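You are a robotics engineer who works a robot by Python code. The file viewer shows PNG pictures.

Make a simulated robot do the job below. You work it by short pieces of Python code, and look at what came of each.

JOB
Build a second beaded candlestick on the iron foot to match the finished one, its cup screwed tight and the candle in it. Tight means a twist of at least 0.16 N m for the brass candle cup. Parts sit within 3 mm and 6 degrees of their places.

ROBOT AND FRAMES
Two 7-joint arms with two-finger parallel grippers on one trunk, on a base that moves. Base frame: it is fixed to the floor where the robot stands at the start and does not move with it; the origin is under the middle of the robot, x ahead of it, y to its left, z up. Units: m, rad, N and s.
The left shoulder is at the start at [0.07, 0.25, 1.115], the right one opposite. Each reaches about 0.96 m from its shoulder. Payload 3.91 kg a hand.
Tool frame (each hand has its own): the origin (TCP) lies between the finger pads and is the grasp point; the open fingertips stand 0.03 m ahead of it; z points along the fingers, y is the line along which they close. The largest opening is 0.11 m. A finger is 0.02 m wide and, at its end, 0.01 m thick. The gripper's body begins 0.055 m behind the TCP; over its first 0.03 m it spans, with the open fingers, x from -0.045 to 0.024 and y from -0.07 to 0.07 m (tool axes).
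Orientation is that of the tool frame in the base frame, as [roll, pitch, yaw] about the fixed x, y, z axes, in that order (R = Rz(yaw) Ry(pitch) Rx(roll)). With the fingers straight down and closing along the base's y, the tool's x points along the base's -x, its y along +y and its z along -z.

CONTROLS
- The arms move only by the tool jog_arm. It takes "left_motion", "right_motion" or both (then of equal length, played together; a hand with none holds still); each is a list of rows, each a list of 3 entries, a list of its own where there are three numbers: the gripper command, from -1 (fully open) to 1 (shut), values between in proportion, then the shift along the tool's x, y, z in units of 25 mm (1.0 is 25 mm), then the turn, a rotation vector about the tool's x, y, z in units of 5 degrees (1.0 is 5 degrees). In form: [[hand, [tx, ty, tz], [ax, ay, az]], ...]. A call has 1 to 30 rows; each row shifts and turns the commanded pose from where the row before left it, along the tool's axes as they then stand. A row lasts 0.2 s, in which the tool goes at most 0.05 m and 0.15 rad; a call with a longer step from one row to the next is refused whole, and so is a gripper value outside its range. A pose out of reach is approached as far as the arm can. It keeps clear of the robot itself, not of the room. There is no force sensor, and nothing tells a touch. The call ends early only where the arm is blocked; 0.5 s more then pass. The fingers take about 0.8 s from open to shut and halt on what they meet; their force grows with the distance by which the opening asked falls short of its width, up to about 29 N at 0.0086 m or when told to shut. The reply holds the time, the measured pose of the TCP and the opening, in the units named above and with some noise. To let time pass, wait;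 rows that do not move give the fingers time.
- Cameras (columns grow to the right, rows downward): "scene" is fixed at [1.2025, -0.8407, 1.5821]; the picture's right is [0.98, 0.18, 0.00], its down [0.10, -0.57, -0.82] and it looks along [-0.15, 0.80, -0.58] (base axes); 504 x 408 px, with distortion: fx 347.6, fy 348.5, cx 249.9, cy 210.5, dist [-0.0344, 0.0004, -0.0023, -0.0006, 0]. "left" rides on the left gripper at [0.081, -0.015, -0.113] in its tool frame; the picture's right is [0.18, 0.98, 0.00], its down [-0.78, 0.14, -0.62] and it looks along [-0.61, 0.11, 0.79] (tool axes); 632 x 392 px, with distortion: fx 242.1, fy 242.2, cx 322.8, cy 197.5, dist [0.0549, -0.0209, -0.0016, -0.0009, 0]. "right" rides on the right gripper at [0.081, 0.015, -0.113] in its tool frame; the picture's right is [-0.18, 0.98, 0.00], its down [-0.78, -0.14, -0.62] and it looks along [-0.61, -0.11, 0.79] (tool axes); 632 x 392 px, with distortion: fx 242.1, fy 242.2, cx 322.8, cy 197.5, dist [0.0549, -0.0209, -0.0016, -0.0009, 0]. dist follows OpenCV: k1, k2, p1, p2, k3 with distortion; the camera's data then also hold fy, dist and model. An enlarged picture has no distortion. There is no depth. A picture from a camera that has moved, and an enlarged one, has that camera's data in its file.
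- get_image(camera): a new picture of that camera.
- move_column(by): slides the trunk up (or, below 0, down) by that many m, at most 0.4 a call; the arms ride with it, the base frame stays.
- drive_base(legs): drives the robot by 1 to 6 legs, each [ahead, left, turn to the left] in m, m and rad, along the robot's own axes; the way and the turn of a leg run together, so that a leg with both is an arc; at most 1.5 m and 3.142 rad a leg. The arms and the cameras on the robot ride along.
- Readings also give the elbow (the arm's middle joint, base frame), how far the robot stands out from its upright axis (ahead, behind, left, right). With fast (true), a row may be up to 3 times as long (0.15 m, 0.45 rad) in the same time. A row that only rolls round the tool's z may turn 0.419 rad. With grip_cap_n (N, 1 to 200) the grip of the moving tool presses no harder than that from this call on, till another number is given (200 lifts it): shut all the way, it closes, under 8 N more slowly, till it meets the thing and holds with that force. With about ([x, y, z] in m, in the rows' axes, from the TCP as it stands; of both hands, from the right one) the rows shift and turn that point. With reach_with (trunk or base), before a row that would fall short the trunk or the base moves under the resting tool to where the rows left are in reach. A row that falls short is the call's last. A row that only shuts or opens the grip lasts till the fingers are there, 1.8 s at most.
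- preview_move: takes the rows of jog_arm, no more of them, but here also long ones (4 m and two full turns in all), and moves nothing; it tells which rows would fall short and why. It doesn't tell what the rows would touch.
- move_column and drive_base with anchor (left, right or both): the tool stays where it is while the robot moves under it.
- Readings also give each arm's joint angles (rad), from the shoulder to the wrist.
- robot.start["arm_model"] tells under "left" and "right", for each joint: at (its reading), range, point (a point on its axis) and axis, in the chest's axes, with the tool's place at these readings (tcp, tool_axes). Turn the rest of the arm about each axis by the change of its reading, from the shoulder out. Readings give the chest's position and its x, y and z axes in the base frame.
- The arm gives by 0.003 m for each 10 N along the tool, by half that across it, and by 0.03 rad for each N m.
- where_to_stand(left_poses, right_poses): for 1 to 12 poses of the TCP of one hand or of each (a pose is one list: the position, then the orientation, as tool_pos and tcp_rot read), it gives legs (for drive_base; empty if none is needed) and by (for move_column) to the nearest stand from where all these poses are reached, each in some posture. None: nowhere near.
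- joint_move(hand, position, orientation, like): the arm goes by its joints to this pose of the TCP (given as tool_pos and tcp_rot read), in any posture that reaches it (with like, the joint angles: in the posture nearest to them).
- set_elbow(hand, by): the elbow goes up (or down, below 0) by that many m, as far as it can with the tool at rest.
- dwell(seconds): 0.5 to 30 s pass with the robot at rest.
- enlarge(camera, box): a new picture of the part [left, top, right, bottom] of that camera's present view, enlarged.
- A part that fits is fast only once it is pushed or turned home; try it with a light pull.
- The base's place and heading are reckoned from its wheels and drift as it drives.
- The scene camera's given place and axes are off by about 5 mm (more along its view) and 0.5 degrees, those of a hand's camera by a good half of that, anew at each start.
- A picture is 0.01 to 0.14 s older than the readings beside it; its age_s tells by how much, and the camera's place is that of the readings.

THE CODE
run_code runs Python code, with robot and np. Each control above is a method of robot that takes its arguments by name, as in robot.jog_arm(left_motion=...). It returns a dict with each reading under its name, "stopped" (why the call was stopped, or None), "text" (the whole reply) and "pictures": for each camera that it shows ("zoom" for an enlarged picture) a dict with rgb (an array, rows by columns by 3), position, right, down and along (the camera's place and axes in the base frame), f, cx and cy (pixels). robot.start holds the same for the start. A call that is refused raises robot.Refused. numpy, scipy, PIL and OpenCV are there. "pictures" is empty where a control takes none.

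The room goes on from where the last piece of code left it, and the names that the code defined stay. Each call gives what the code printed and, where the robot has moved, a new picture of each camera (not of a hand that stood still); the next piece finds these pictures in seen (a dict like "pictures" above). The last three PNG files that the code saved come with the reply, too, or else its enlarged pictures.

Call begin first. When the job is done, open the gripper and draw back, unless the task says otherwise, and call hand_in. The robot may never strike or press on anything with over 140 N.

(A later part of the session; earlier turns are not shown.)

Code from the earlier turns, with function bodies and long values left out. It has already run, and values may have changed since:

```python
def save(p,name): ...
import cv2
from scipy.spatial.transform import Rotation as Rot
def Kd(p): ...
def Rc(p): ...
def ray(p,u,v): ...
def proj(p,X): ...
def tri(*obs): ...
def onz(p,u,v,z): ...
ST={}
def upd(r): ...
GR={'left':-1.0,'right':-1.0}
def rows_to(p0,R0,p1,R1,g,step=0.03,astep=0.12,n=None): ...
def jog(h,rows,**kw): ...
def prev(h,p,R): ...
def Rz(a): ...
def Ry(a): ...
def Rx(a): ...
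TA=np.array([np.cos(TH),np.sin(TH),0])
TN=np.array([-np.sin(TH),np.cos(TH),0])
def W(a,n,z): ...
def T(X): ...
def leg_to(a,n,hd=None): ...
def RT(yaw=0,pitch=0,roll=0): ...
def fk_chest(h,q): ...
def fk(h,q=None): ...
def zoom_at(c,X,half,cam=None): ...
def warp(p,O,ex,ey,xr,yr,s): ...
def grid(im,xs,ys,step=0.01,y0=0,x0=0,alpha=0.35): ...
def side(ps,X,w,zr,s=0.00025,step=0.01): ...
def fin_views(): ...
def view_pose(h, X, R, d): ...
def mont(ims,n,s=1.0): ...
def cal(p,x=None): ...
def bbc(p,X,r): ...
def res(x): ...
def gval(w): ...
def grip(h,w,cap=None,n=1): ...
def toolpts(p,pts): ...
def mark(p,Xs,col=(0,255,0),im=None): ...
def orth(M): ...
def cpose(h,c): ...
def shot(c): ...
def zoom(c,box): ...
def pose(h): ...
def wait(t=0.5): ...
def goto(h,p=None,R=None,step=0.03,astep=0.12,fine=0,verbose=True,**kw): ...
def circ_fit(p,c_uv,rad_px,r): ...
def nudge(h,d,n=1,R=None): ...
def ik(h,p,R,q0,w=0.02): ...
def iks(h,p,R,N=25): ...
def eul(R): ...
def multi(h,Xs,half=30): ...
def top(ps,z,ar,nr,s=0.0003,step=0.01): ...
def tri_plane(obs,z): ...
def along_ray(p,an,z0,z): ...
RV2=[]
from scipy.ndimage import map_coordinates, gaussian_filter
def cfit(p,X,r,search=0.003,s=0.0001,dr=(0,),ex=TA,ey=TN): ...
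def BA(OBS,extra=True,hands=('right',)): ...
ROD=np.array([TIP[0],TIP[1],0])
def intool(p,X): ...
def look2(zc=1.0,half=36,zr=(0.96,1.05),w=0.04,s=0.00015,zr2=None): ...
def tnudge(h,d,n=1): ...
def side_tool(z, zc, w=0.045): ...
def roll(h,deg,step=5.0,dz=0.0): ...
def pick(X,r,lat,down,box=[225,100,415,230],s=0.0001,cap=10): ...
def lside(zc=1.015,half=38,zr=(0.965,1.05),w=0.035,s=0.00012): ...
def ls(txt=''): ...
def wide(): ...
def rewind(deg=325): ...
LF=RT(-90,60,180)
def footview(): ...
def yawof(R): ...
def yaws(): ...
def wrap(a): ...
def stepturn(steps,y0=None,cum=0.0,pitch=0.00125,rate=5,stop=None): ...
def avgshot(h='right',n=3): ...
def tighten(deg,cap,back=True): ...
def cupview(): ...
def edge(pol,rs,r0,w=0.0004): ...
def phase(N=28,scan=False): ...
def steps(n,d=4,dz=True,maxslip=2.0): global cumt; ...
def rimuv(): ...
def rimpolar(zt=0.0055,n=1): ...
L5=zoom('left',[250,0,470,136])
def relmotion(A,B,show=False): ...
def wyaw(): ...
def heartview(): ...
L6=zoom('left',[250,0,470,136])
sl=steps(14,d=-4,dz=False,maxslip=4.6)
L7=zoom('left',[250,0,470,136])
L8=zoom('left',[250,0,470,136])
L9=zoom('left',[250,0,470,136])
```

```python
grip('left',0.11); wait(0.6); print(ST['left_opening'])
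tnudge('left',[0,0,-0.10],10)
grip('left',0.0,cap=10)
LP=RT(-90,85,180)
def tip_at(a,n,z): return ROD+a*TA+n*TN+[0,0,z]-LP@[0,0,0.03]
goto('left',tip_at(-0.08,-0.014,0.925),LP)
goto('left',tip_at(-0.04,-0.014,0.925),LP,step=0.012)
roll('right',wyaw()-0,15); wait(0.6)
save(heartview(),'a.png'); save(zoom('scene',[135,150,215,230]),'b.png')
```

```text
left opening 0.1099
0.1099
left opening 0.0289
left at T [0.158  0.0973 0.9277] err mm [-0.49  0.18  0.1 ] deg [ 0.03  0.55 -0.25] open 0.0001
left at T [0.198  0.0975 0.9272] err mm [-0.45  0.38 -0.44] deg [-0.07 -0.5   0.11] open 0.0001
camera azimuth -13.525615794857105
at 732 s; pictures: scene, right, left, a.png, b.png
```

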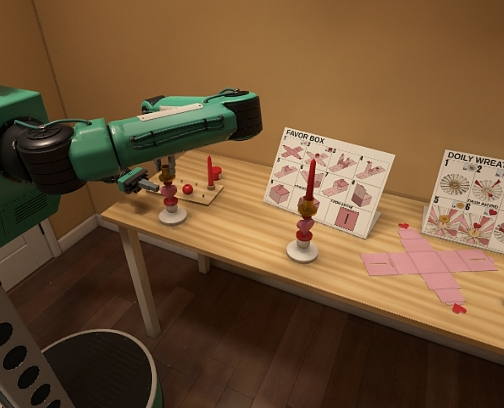

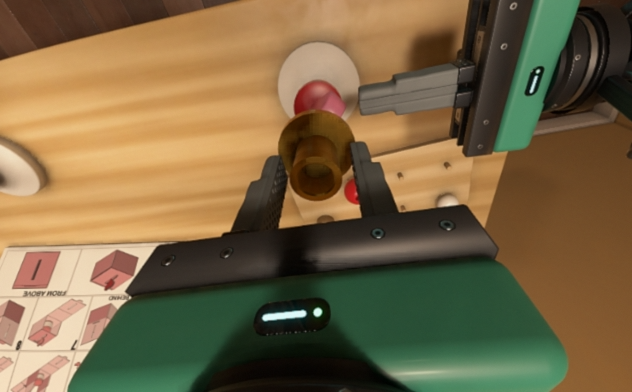

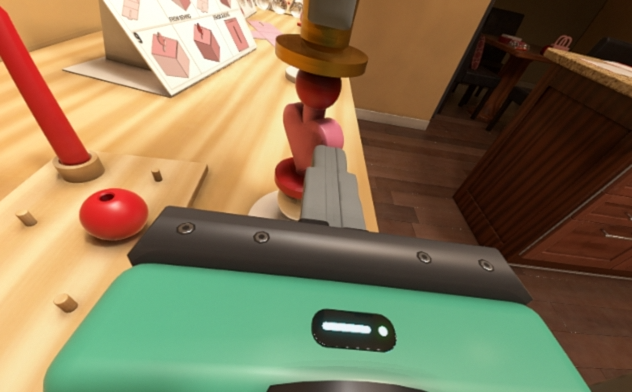

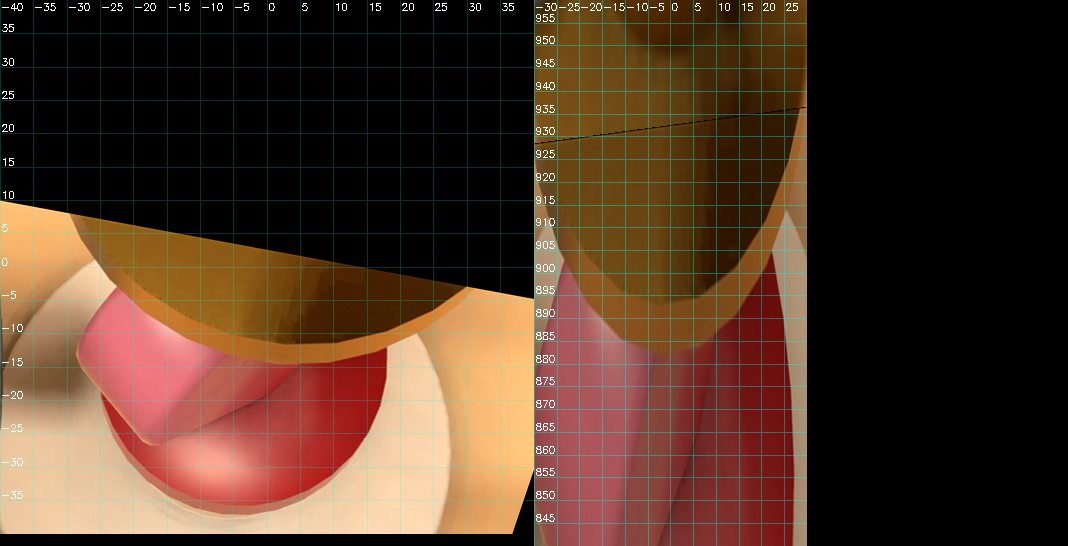

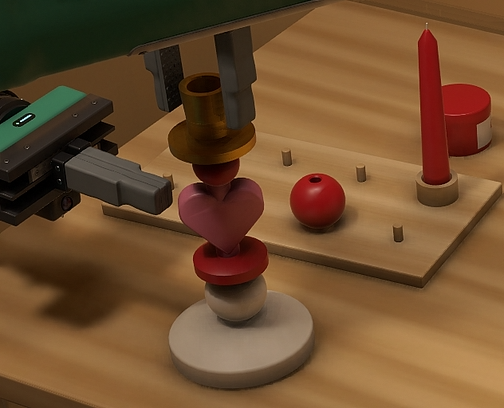

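```python
def cpt(az,off=0.0):
    t=np.radians(az); u=np.array([np.sin(t),-np.cos(t)]); m=np.array([-np.cos(t),-np.sin(t)])
    p=(0.0095+off)*m+0.022*u; return p+[0,0.010]
cur=np.array([-0.04,-0.014])
def lmove(q,n=2):
    global cur
    d=np.array(q)-cur; nudge('left',d[0]*TA+d[1]*TN,n); cur=np.array(q)
lmove([-0.04,0.008],3); lmove(cpt(-50,0.004),3)
for az in(-50,-40,-30,-20,-12): lmove(cpt(az),3)
wait(0.6)
save(heartview(),'a.png'); save(zoom('right',[250,60,420,165]),'b.png')
```

```text
camera azimuth -13.391164974939294
at 740 s; pictures: scene, left, a.png, b.png
```

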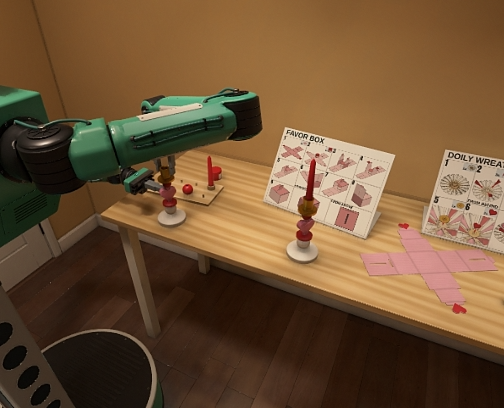

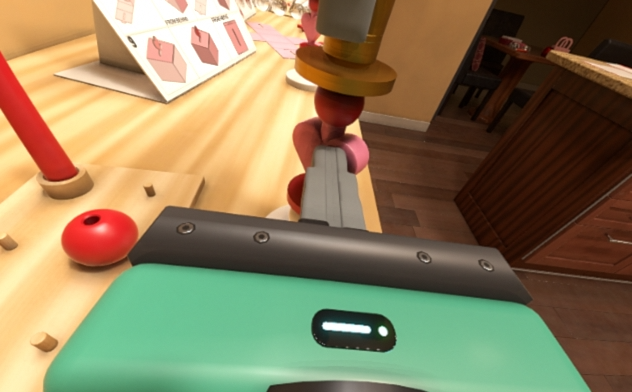

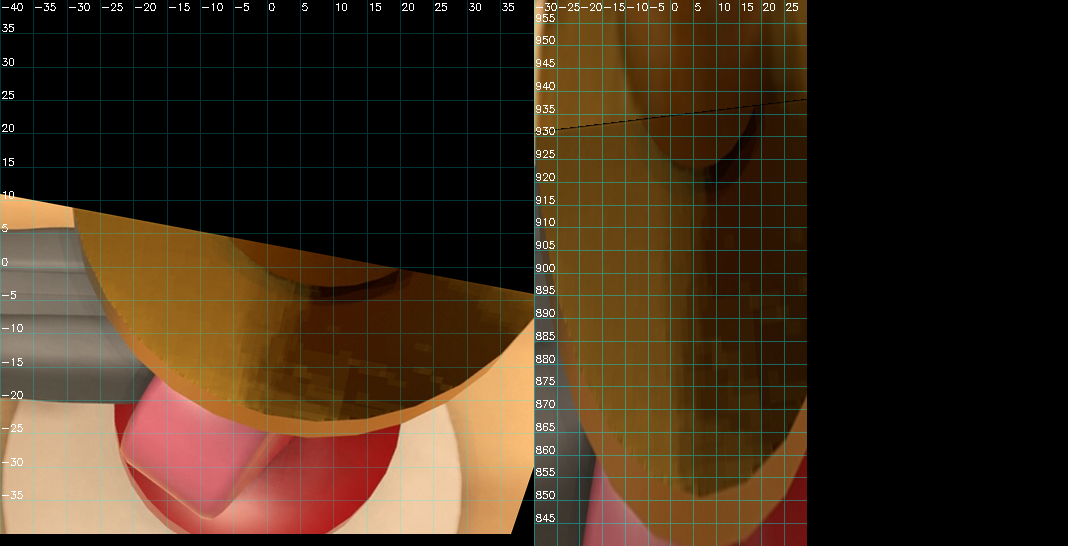

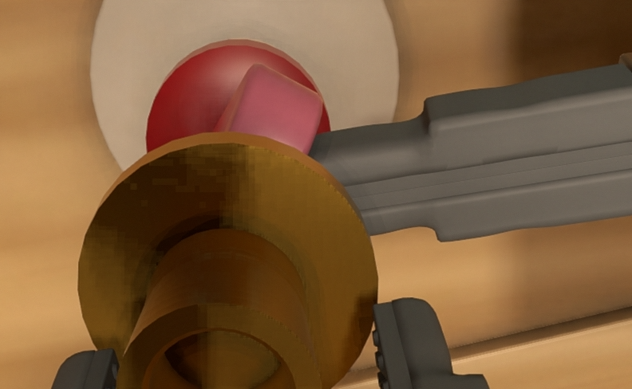

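```python
save(zoom('scene',[135,150,215,230]),'b.png')
for az in(-16,-20,-25,-30,-35,-40,-50): lmove(cpt(az),3)
lmove(cpt(-50,0.006),3); wait(1.0)
save(heartview(),'a.png'); save(zoom('scene',[135,150,215,230]),'c.png')
print(rimpolar()[5]*1000)
```

```text
camera azimuth -13.220152979691537
[ 3.  -2.1  5.5]
at 747 s; pictures: scene, left, b.png, a.png, c.png
```

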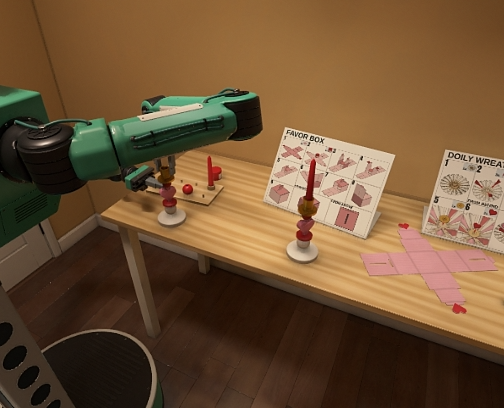

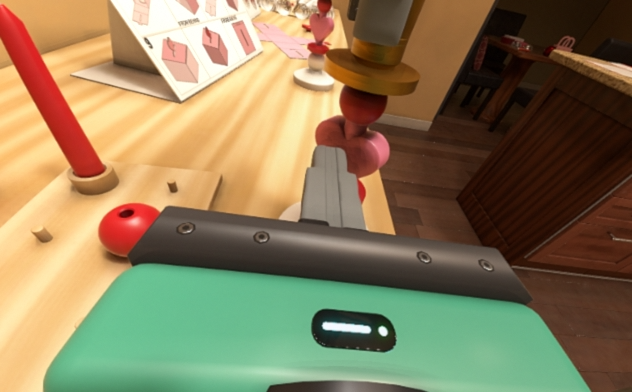

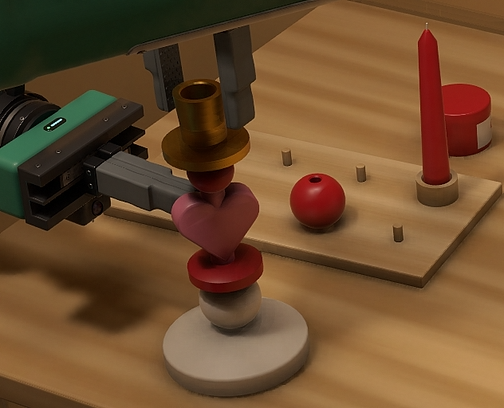

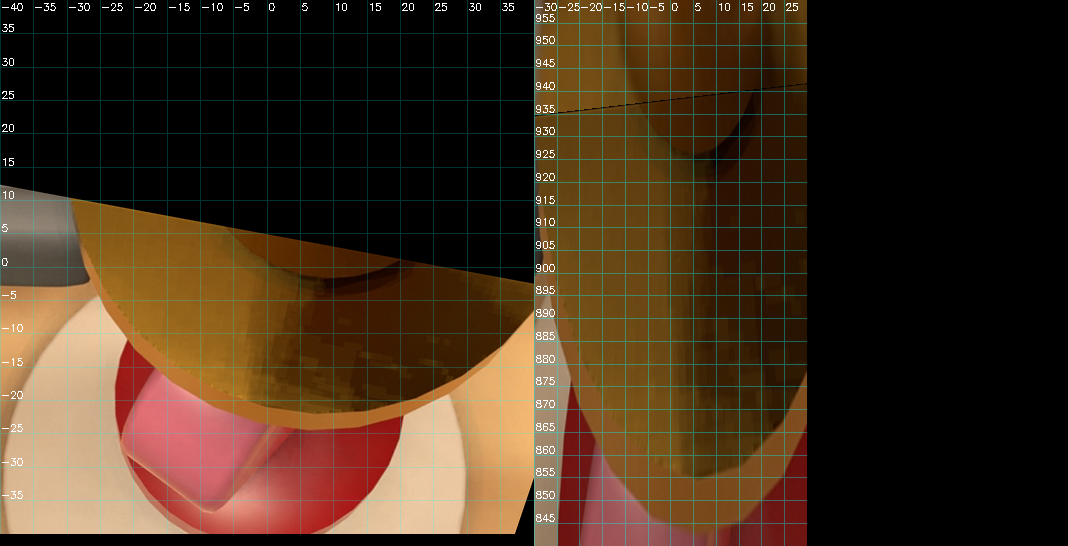

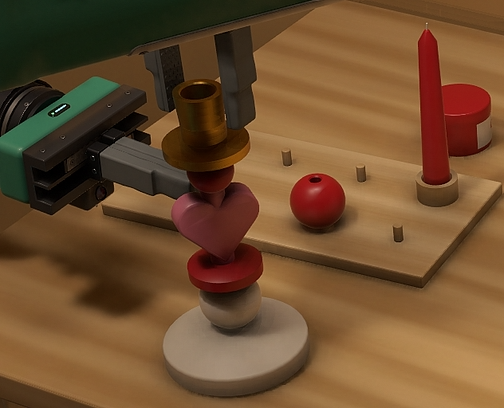

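```python
ROD0=ROD.copy()
grip('right',0.075); lmove([-0.08,0.004],4)
def findcup(zt=None,search=0.016):
    z=zoom('right',[246,110,391,220]); X0=z['tp']*[1,1,0]+[0,0,1.0195]
    if zt is not None: X0=z['tp']+z['tR']@[0,0,zt]
    Xc,rr,sc_,o=cfit(z,X0,0.0166,search=search,s=0.0002,dr=(-0.0002,0,0.0002)); d=intool(z,Xc); print('cup',T(Xc),'in tool',d*1000,rr); return Xc,d,z
Xc,d,z=findcup(0.0055)
tnudge('right',[d[0],d[1],0],2); wait(0.8)
Xc,d,z=findcup(0.0055,0.005); ROD=Xc*[1,1,0]
save(heartview(),'a.png')
for yw in(-125,-110,-97):
    R=RT(yw,80,180); print(yw,prev('left',ROD+[0,0,0.927]-R@[0,0,0.02],R))
```

```text
right opening 0.0757
cup [0.2675 0.1005 1.018 ] in tool [ 9.3927 -2.6256  5.5565] 0.0164
cup [0.2693 0.1013 1.0185] in tool [-0.1985  0.8004  5.5   ] 0.0166
camera azimuth -12.164358696342413
-125 every row is in reach
-110 every row is in reach
-97 every row is in reach
at 751 s; pictures: scene, right, left, a.png
```

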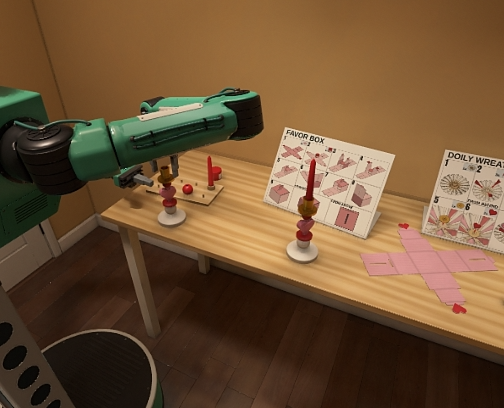

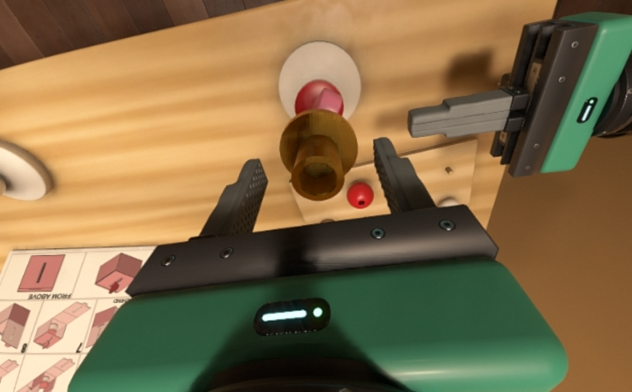

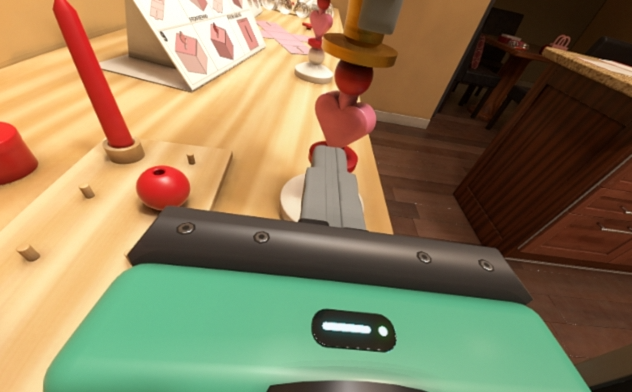

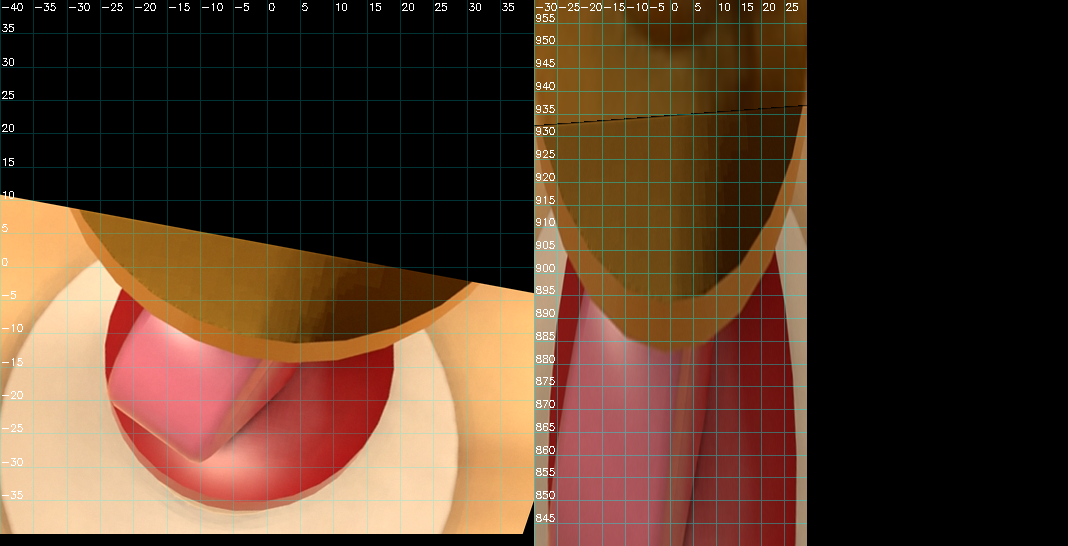

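```python
ph=phase(32); print(ph,wyaw(),'cup turned (mod 11.25):',(ph[0]+wyaw()-53.33+5.625)%11.25-5.625)
grip('left',0.078)
HC=ROD+[0,0,0.927]
R=RT(-124.6,80,180)
goto('left',HC-R@[0,0,0.115],R)
goto('left',HC-R@[0,0,0.06],R,step=0.015); wait(0.8)
z=zoom('left',[225,60,425,220]); print(intool(z,HC)*1000,ST['left_joint angles'])
save(side_tool(z,intool(z,HC)[2]),'a.png')
```

```text
(np.float64(-1.6432107204445405), np.float64(15.947477599877338)) -0.10563069511721379 cup turned (mod 11.25): 1.1711585844382455
left opening 0.0783
left at T [0.1776 0.1646 0.9471] err mm [ 1.5  -1.06  0.09] deg [-0.11  0.03  0.31] open 0.0783
left at T [0.2193 0.1351 0.9377] err mm [-1.36  0.27  0.29] deg [-0.2   0.01 -0.11] open 0.0783
[-0.2599 -0.6375 61.2251] [0.915, 0.216, -1.246, 1.147, -0.794, 1.297, -1.656]
at 757 s; pictures: scene, left, a.png
```

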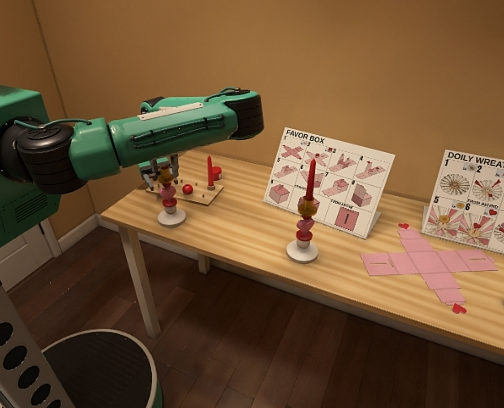

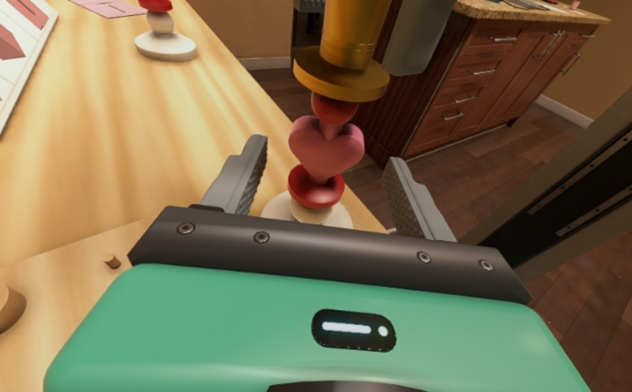

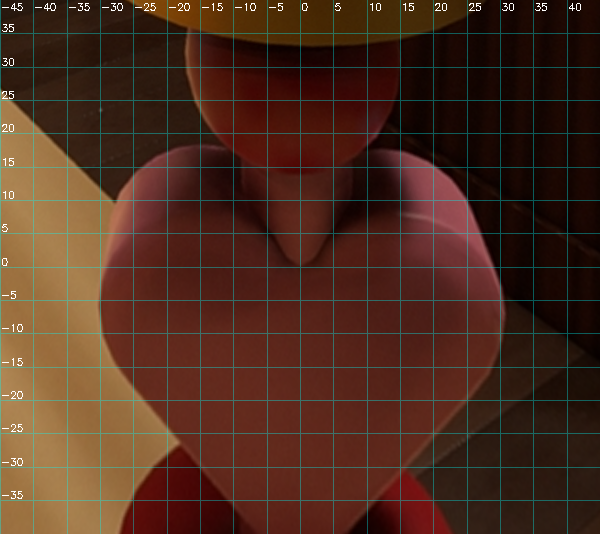

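```python
tnudge('left',[0,-0.0005,0.043],7); wait(0.5)
grip('left',0.0,cap=10); wait(1.5); print(ST['left_opening'],phase(32))
def about_rod(h,deg,ax_tool,n):
    # turn about the vertical through the tool point ax_tool
    R=pose(h)[1]; up=R.T@[0,0,1.]; rv=up*np.radians(deg/n); c=np.array(ax_tool)
    t=c-Rot.from_rotvec(rv).as_matrix()@c
    return jog(h,[[GR[h],(t/0.025).tolist(),(rv/np.radians(5)).tolist()]]*n)
for k in range(3):
    about_rod('left',3,[0,0,0.018],3); wait(0.6); print(3*(k+1),phase(32),rimpolar()[5]*1000,ST['left_opening'])
save(heartview(),'a.png')
```

```text
left opening 0.0573
0.0574 (np.float64(-1.4161762658033683), np.float64(15.416175097736863))
3 (np.float64(0.44766230808420776), np.float64(15.022834583258245)) [-0.5  1.3  5.5] 0.0574
6 (np.float64(2.847488434647001), np.float64(15.801974346158406)) [-0.6  1.3  5.5] 0.0576
9 (np.float64(5.025773784567244), np.float64(17.347677504589075)) [-0.6  1.3  5.5] 0.0576
camera azimuth -11.458073184296229
at 767 s; pictures: scene, left, a.png
```

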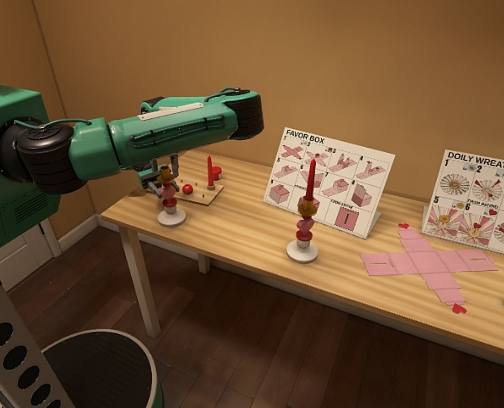

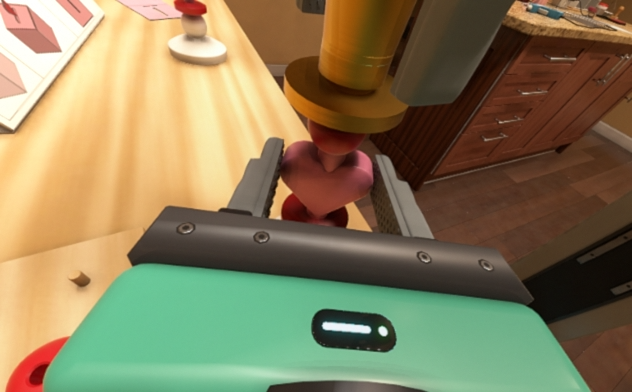

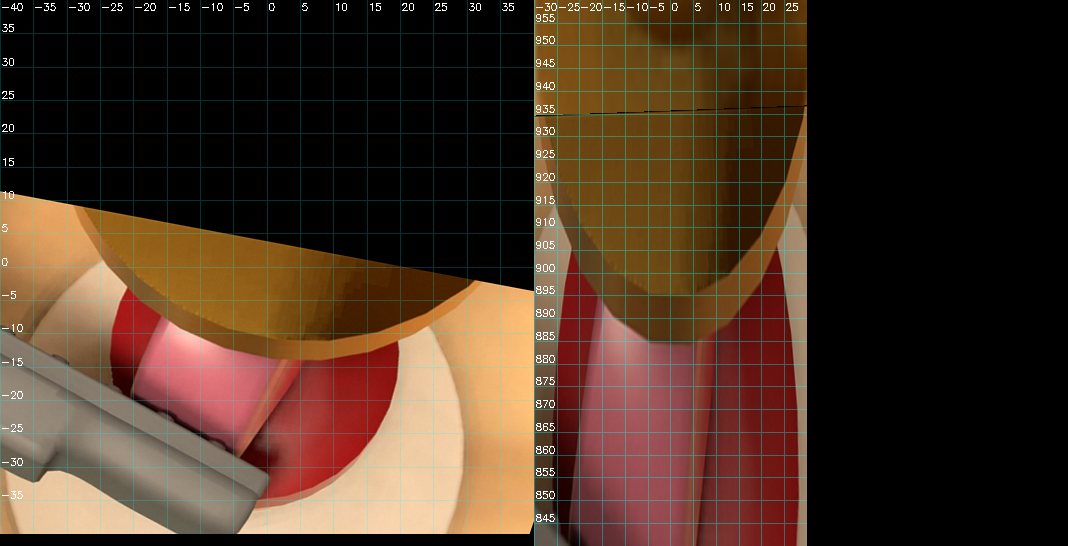

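```python
def footphase(z,C,scan=False,rng_=(-175,-5),N=32):
    Xc,rr,sc_,o=cfit(z,C*[1,1,0]+[0,0,0.817],0.052,search=0.004,s=0.0003,dr=(-0.0005,0,0.0005))
    th=np.linspace(-np.pi,np.pi,1440,endpoint=False); rs=np.arange(0.047,0.056,0.00005)
    P=Xc+(rs[:,None,None]*(np.cos(th)[None,:,None]*TA+np.sin(th)[None,:,None]*TN))
    uv=proj(z,P.reshape(-1,3)).reshape(len(rs),len(th),2).astype(np.float32)
    pol=cv2.remap(z['rgb'].astype(np.float32),uv[...,0],uv[...,1],cv2.INTER_CUBIC).clip(0,255)
    e,wt=edge(pol,rs,rr,0.0012); m=(th>np.radians(rng_[0]))&(th<np.radians(rng_[1]))
    e=np.clip(e-gaussian_filter(e,30,mode='wrap'),-0.0003,0.0003)
    if scan: print([(n,round(abs(np.mean(e[m]*np.exp(1j*n*th[m])))*1e6)) for n in(24,28,32,36,40,48,64)])
    c=np.mean(e[m]*np.exp(1j*N*th[m])); return round(np.degrees(np.angle(c))/N,2),round(abs(c)*1e6),pol.astype(np.uint8)
z=zoom('right',[250,35,392,123]); a=footphase(z,ROD,True,(-85,-10)); print('now',a[:2]); ims=[a[2]]
for k in (1,2,3):
    b=footphase(cal(RV2[k][0]),ROD0,True,{1:(-179,-20),2:(-179,-90),3:(20,179)}[k]); print(k,b[:2]); ims.append(b[2])
save(np.vstack(ims),'a.png')
about_rod('left',-3,[0,0,0.018],3); wait(0.6); z=zoom('right',[250,35,392,123]); print('after -3',footphase(z,ROD,False,(-85,-10))[:2],phase(32))
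about_rod('left',-3,[0,0,0.018],3); wait(0.6); z=zoom('right',[250,35,392,123]); print('after -6',footphase(z,ROD,False,(-85,-10))[:2],phase(32))
```

```text
code93:4: RuntimeWarning: invalid value encountered in divide
  m=(rs>r0-w)&(rs<r0+w); gg=g[m]**3; return (gg*rs[m][:,None]).sum(0)/gg.sum(0), g[m].max(0)
[(24, 7), (28, 5), (32, 4), (36, 7), (40, 25), (48, 2), (64, 0)]
now (np.float64(2.66), 4)
[(24, 8), (28, 17), (32, 7), (36, 12), (40, 20), (48, 5), (64, 3)]
1 (np.float64(-5.21), 7)
[(24, 9), (28, 13), (32, 18), (36, 6), (40, 12), (48, 5), (64, 7)]
2 (np.float64(4.29), 18)
[(24, 6), (28, 7), (32, 10), (36, 7), (40, 11), (48, 6), (64, 11)]
3 (np.float64(-3.97), 10)
after -3 (np.float64(-2.23), 2) (np.float64(4.9503541393067705), np.float64(16.38633385126049))
after -6 (np.float64(5.12), 2) (np.float64(4.44768165696094), np.float64(16.307449219069245))
at 770 s; pictures: scene, left, a.png
```

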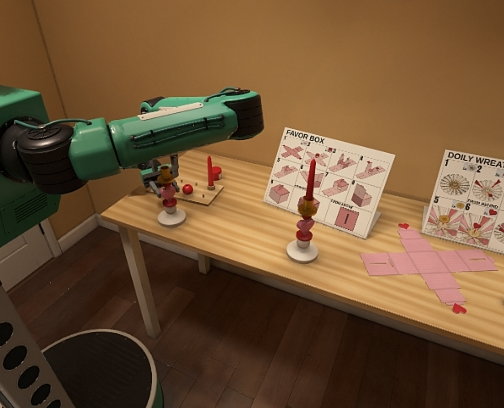

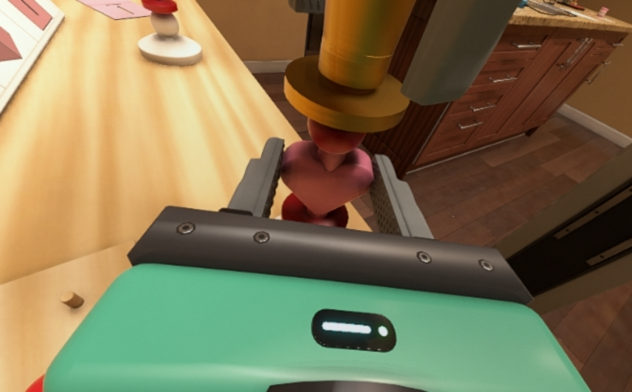

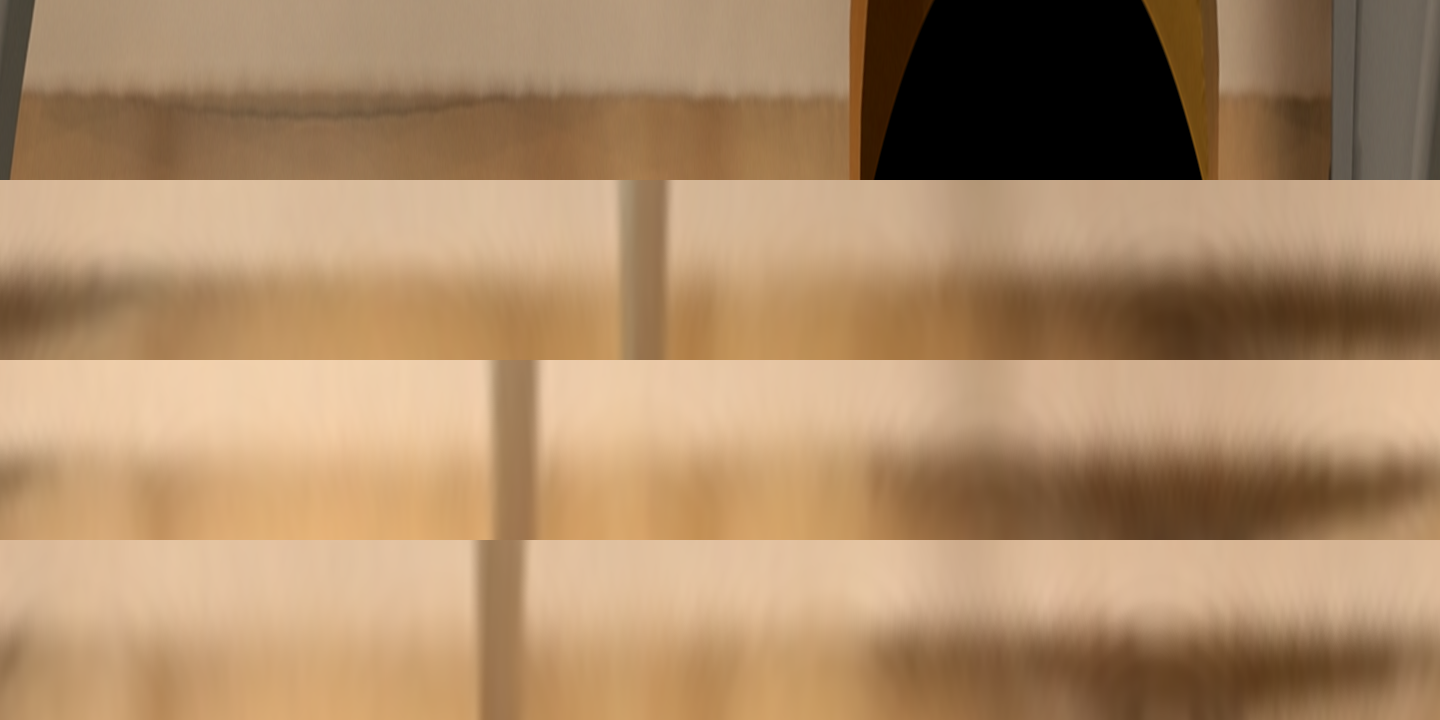

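```python
def fp():
    z=zoom('right',[250,35,392,123]); return footphase(z,ROD,False,(-60,20),40)[:2]
import warnings; warnings.filterwarnings('ignore')
print(fp(),phase(32))
for k in range(4):
    about_rod('left',3,[0,0,0.018],3); wait(0.6); print(3*(k+1),fp(),np.round(phase(32),2),rimpolar()[5]*1000)
save(heartview(),'a.png')
```

```text
Traceback (most recent call last):
  File "code112", line 5, in <module>
    print(fp(),phase(32))
          ~~^^
  File "code112", line 3, in fp
    z=zoom('right',[250,35,392,123]); return footphase(z,ROD,False,(-60,20),40)[:2]
                                             ~~~~~~~~~^^^^^^^^^^^^^^^^^^^^^^^^^
  File "code111", line 11, in footphase
    c=np.mean(e[m]*np.exp(1j*N*th[m])); return round(np.degrees(np.angle(c))/N,2),round(abs(c)*1e6),pol.astype(np.uint8)
                                                                                  ~~~~~^^^^^^^^^^^^
ValueError: cannot convert float NaN to integer
at 770 s; pictures: 1758_zoom.png
```

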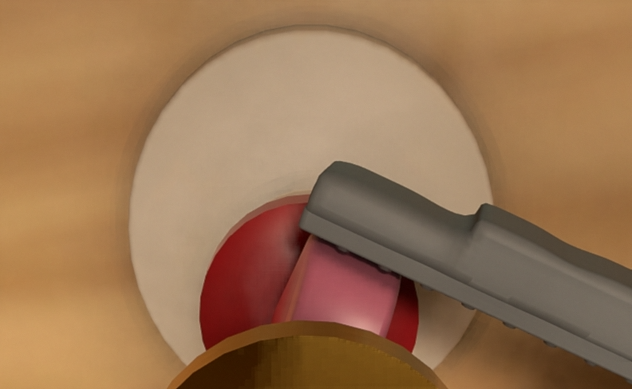

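```python
def fp():
    z=zoom('right',[250,35,392,123]); return footphase(z,ROD,False,(-72,0),40)[:2]
print(fp(),phase(32))
for k in range(4):
    about_rod('left',3,[0,0,0.018],3); wait(0.6); print(3*(k+1),fp(),np.round(phase(32),2),rimpolar()[5]*1000)
save(heartview(),'a.png')
```

```text
(np.float64(3.16), 30) (np.float64(4.422082094221209), np.float64(16.09480185586406))
3 (np.float64(2.75), 29) [ 5.37 15.86] [-0.6  1.3  5.5]
6 (np.float64(2.96), 27) [-4.58 16.02] [-0.6  1.2  5.5]
9 (np.float64(3.18), 31) [-2.54 15.99] [-0.4  1.2  5.5]
12 (np.float64(3.01), 27) [ 0.17 15.48] [-0.6  1.4  5.5]
camera azimuth -11.458073184296229
at 775 s; pictures: scene, left, a.png
```

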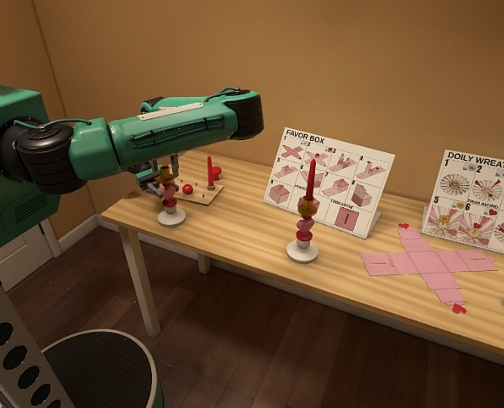

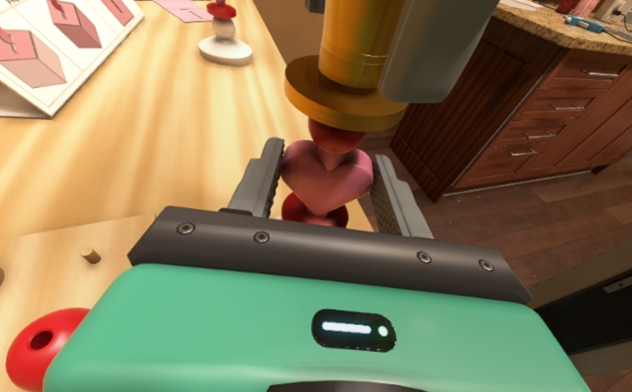

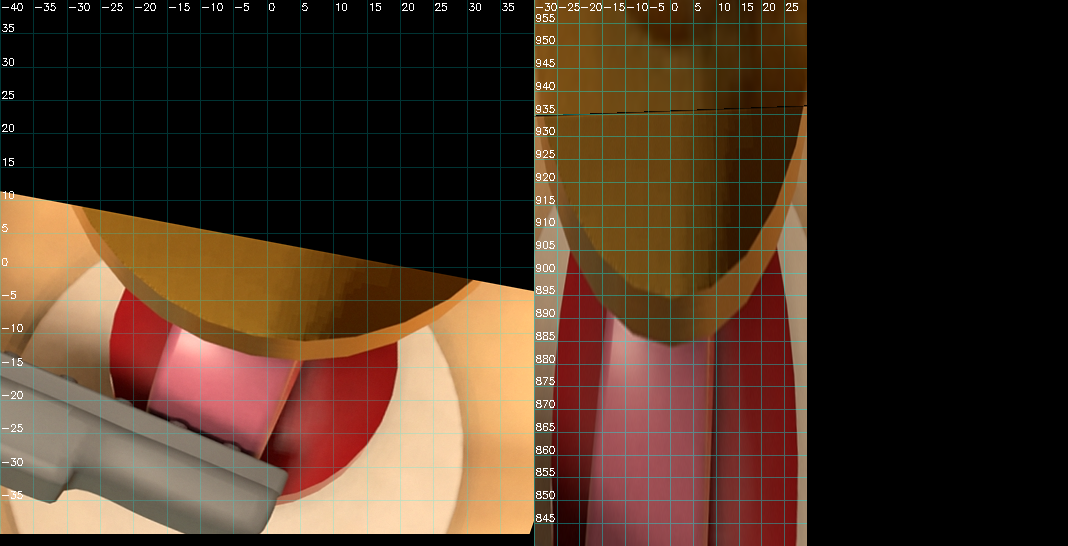

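```python
about_rod('left',17,[0,0,0.018],12); wait(0.6); print(fp(),np.round(phase(32),2))
grip('left',0.078); wait(0.6)
tnudge('left',[0,0,-0.08],6)
save(heartview(),'a.png')
Xc,d,z=findcup(0.0055,0.005); ROD=Xc*[1,1,0]
LFP=ROD-0.019*TA+[0,0,0.8285]
grip('left',0.11)
goto('left',LFP-LF@[0,0,0.11],LF)
goto('left',LFP-LF@[0,0,0.05],LF,step=0.015); wait(0.8)
z=zoom('left',[200,60,460,230])
Xc,rr,sc_,o=cfit(z,ROD+[0,0,0.817],0.052,search=0.005,s=0.0003); d=intool(z,Xc); print(T(Xc),rr,d*1000)
save(mont([z['rgb'],o],2),'b.png')
```

```text
(np.float64(-3.26), 33) [ 4.67 15.55]
left opening 0.0783
camera azimuth -11.799902308159783
cup [0.271 0.102 1.018] in tool [-0.4     0.0018  5.4979] 0.0166
left opening 0.11
left at T [0.1569 0.1032 0.8842] err mm [0.07 1.13 0.74] deg [ 0.48 -0.03  0.33] open 0.11
left at T [0.21   0.0994 0.8535] err mm [ 1.27 -2.62 -0.05] deg [-0.34 -0.03  0.17] open 0.11
[0.2716 0.1017 0.817 ] 0.052 [-1.2087 -2.3524 72.1776]
at 786 s; pictures: scene, left, a.png, b.png
```

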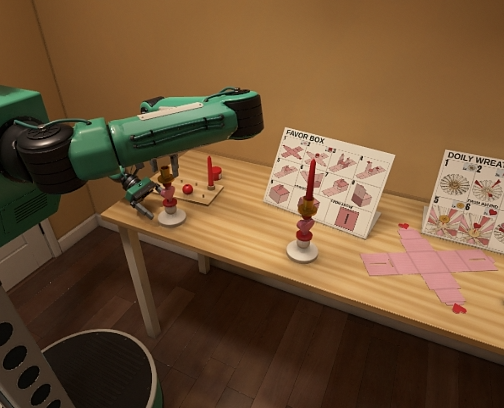

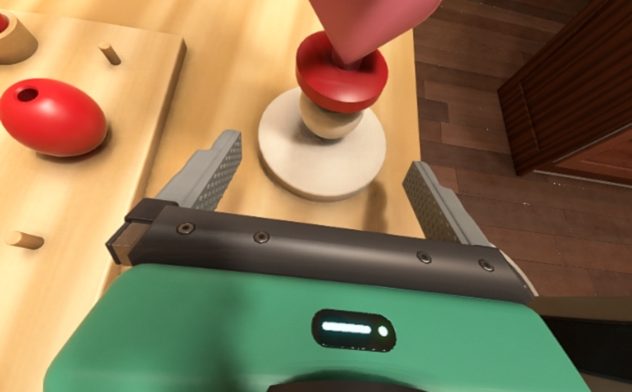

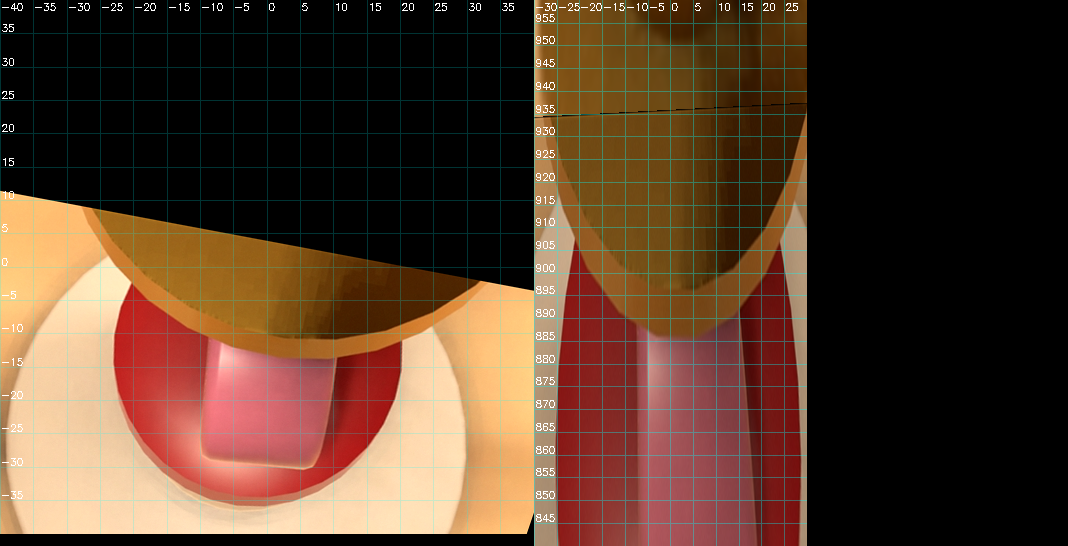

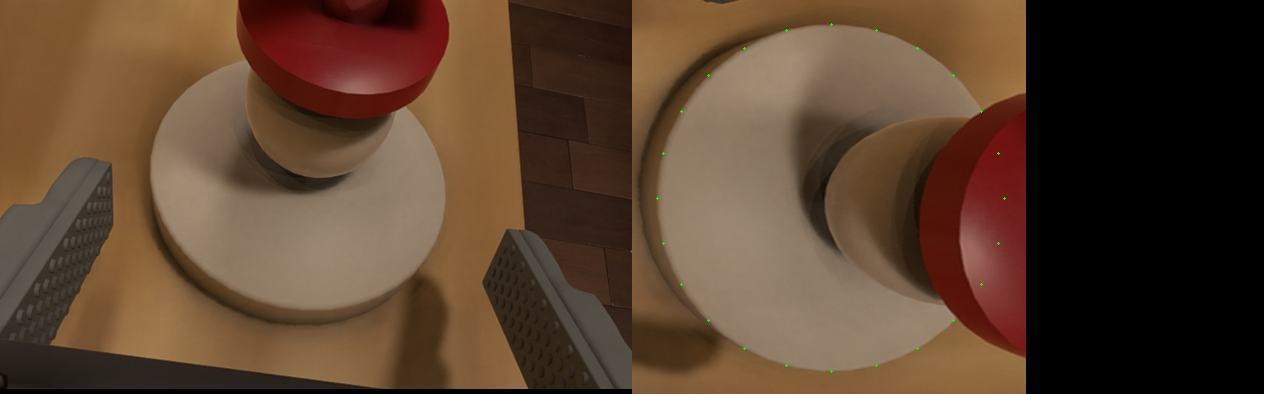

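```python
tnudge('left',[-0.0005,-0.0017,0.01],2); tnudge('left',[0,0,0.026],6); wait(0.8)
z=zoom('left',[190,70,470,243]); Xc,rr,sc_,o=cfit(z,ROD+[0,0,0.817],0.052,search=0.005,s=0.0003); d=intool(z,Xc); print(d*1000,T(z['tp']))
assert abs(d[1]+0.0007)<0.002
tnudge('left',[np.clip(d[0]+0.001,-0.001,0.001),d[1]+0.0007,0.0],1); tnudge('left',[0,0,0.0145],4); wait(0.8)
a=footview(); grip('left',0.0,cap=200); wait(1.5); print(ST['left_opening'])
dd=ROD0-ROD; print(dd); nudge('left',dd,8); wait(0.6)
Xc,d,z=findcup(0.0055,0.014); tnudge('right',[d[0],d[1],0],2); wait(0.8)
Xc,d,z=findcup(0.0055,0.005); ROD=Xc*[1,1,0]
save(mont([a,footview(),zoom('scene',[135,150,215,230])['rgb']],2),'a.png'); save(heartview(),'b.png')
```

```text
[-1.3281 -0.9511 34.0678] [0.2422 0.1029 0.8351]
left opening 0.1028
0.1028
[-0.0003  0.0094  0.    ]
cup [0.2693 0.1083 1.0185] in tool [-7.1912  2.0312  5.4677] 0.0164
cup [0.2683 0.1089 1.0181] in tool [-0.3992  0.4008  5.4984] 0.0164
camera azimuth -12.460375197306183
at 798 s; pictures: scene, right, left, a.png, b.png
```

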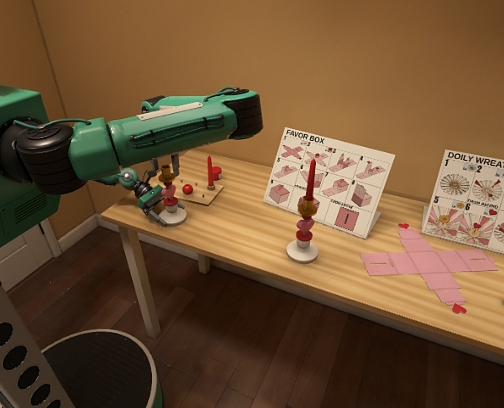

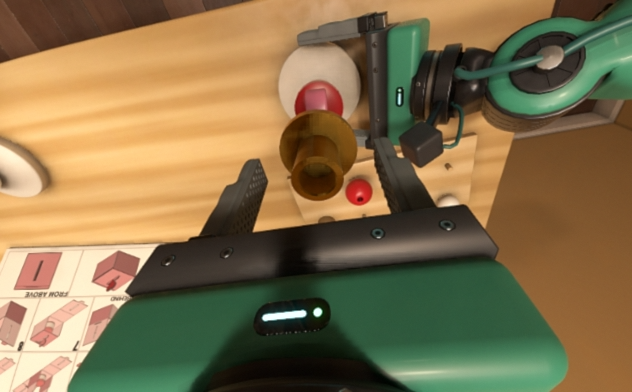

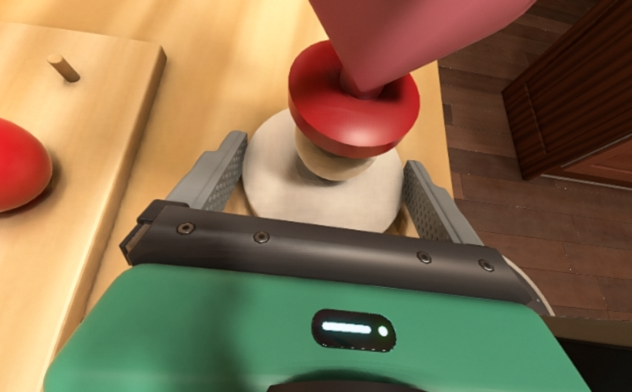

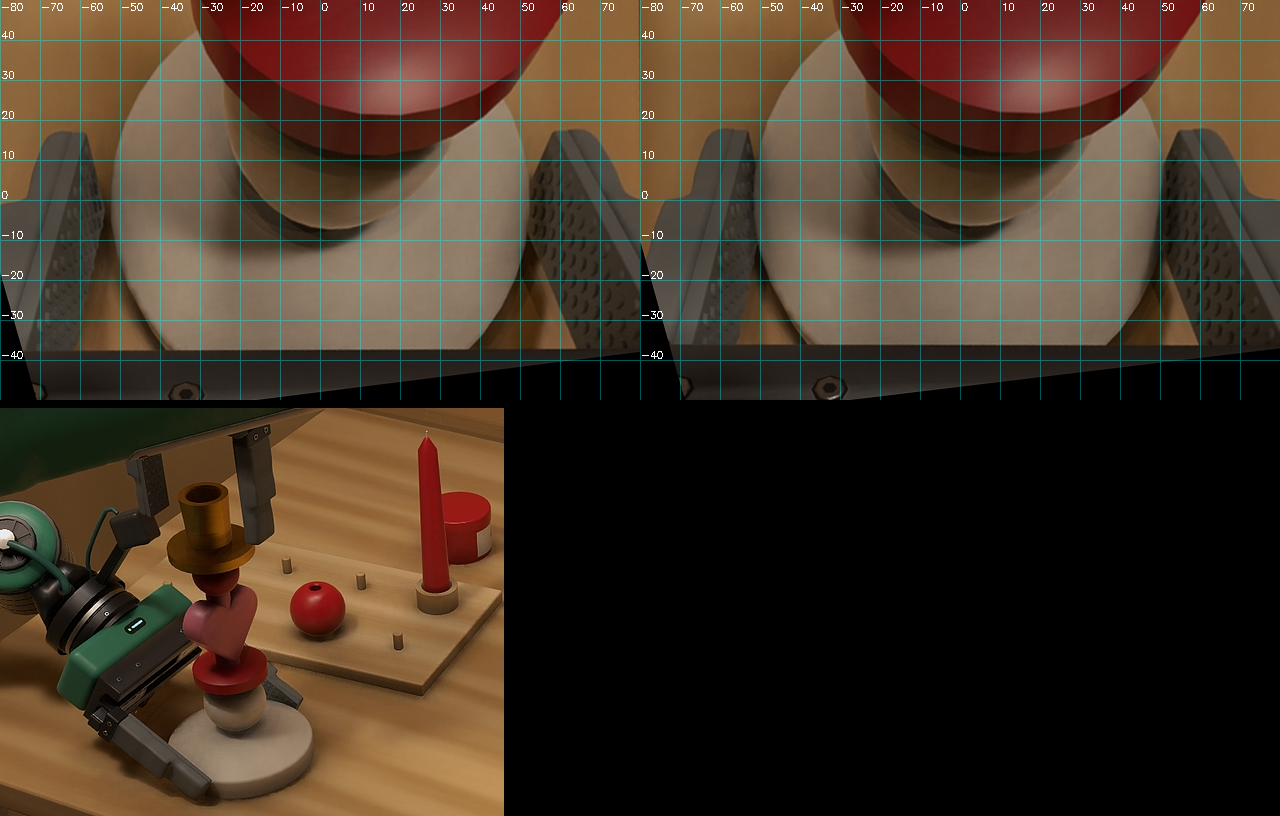

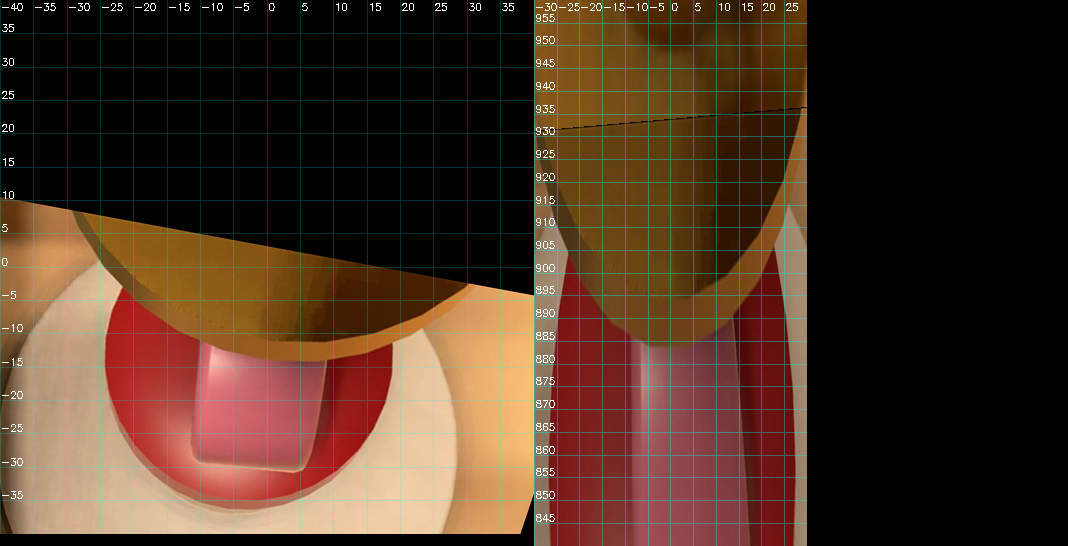

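```python
grip('right',0.046); roll('right',-30,10); wait(0.5); print(wyaw())
grip('right',0.0,cap=200); wait(1.5); print(ST['right_opening'],phase(32))
roll('right',60,5,dz=0.0002); wait(0.6); print(ST['right_opening'],phase(32))
SEQ=[]; y0=yaws(); cumt=0; last=phase(32)[0]; tot=0; nsl=0
for k in range(34):
    roll('right',4,2); wait(0.7); cumt+=4
    lag=wrap(yaws()-y0+np.radians(cumt))*1000; ph,am=phase(32); dp=(ph-last+5.625)%11.25-5.625; last=ph; tot+=4-dp
    SEQ.append((cumt,avgshot(n=2),lag,tot,ST['right_opening']))
    print('%4d slip %5.2f cup %6.1f lag'%(cumt,dp,tot),lag.round(1),ST['right_opening'])
    nsl=nsl+1 if dp>3.0 else 0
    if nsl>=2: break
print(ST['right_joint angles'])
```

```text
right opening 0.0454
29.629226662348053
right opening 0.0311
0.0311 (np.float64(-3.011155775976851), np.float64(16.449844701477293))
0.0306 (np.float64(1.9276367250413944), np.float64(12.961411753271213))
   4 slip  0.45 cup    3.5 lag [4.7 0.8 3.6] 0.0306
   8 slip -0.00 cup    7.6 lag [ 1.7 -1.4  2.6] 0.0306
  12 slip -0.07 cup   11.6 lag [ 1.9 -2.6  0.7] 0.0306
  16 slip  0.03 cup   15.6 lag [ 0.3 -0.7  2.6] 0.0306
  20 slip  0.07 cup   19.5 lag [-1.4 -2.9 -0.3] 0.0306
  24 slip  0.08 cup   23.4 lag [5.6 1.9 3.7] 0.0306
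  28 slip -0.08 cup   27.5 lag [2.5 0.7 0.9] 0.0306
  32 slip  0.51 cup   31.0 lag [ 2.  -0.5  2.2] 0.0306
  36 slip -0.05 cup   35.0 lag [1.3 0.3 1.1] 0.0306
  40 slip  0.05 cup   39.0 lag [ 2.4 -0.9  1.1] 0.0306
  44 slip -0.01 cup   43.0 lag [ 3.5 -0.1  1.5] 0.0306
  48 slip  0.08 cup   46.9 lag [1.3 0.6 1.8] 0.0306
  52 slip  0.01 cup   50.9 lag [ 0.9 -1.6  1.1] 0.0306
  56 slip  0.05 cup   54.9 lag [ 0.9 -2.8 -0.8] 0.0306
  60 slip  0.24 cup   58.6 lag [6.9 5.  7.6] 0.0306
  64 slip -0.40 cup   63.0 lag [3.6 2.8 4.2] 0.0303
  68 slip -0.00 cup   67.0 lag [3.2 1.6 2.1] 0.0303
  72 slip  0.27 cup   70.8 lag [-0.  -0.5 -1.1] 0.0308
  76 slip  2.42 cup   72.4 lag [12.8 10.3 11.6] 0.0306
  80 slip  4.25 cup   72.1 lag [12.  10.1 11.1] 0.0311
  84 slip  4.53 cup   71.6 lag [5.1 3.9 6.8] 0.0316
[1.613, 0.712, -1.792, 2.009, -1.634, 1.377, 0.147]
at 839 s; pictures: scene, right, left, 1954_zoom.png, 1960_zoom.png, 1966_zoom.png
```

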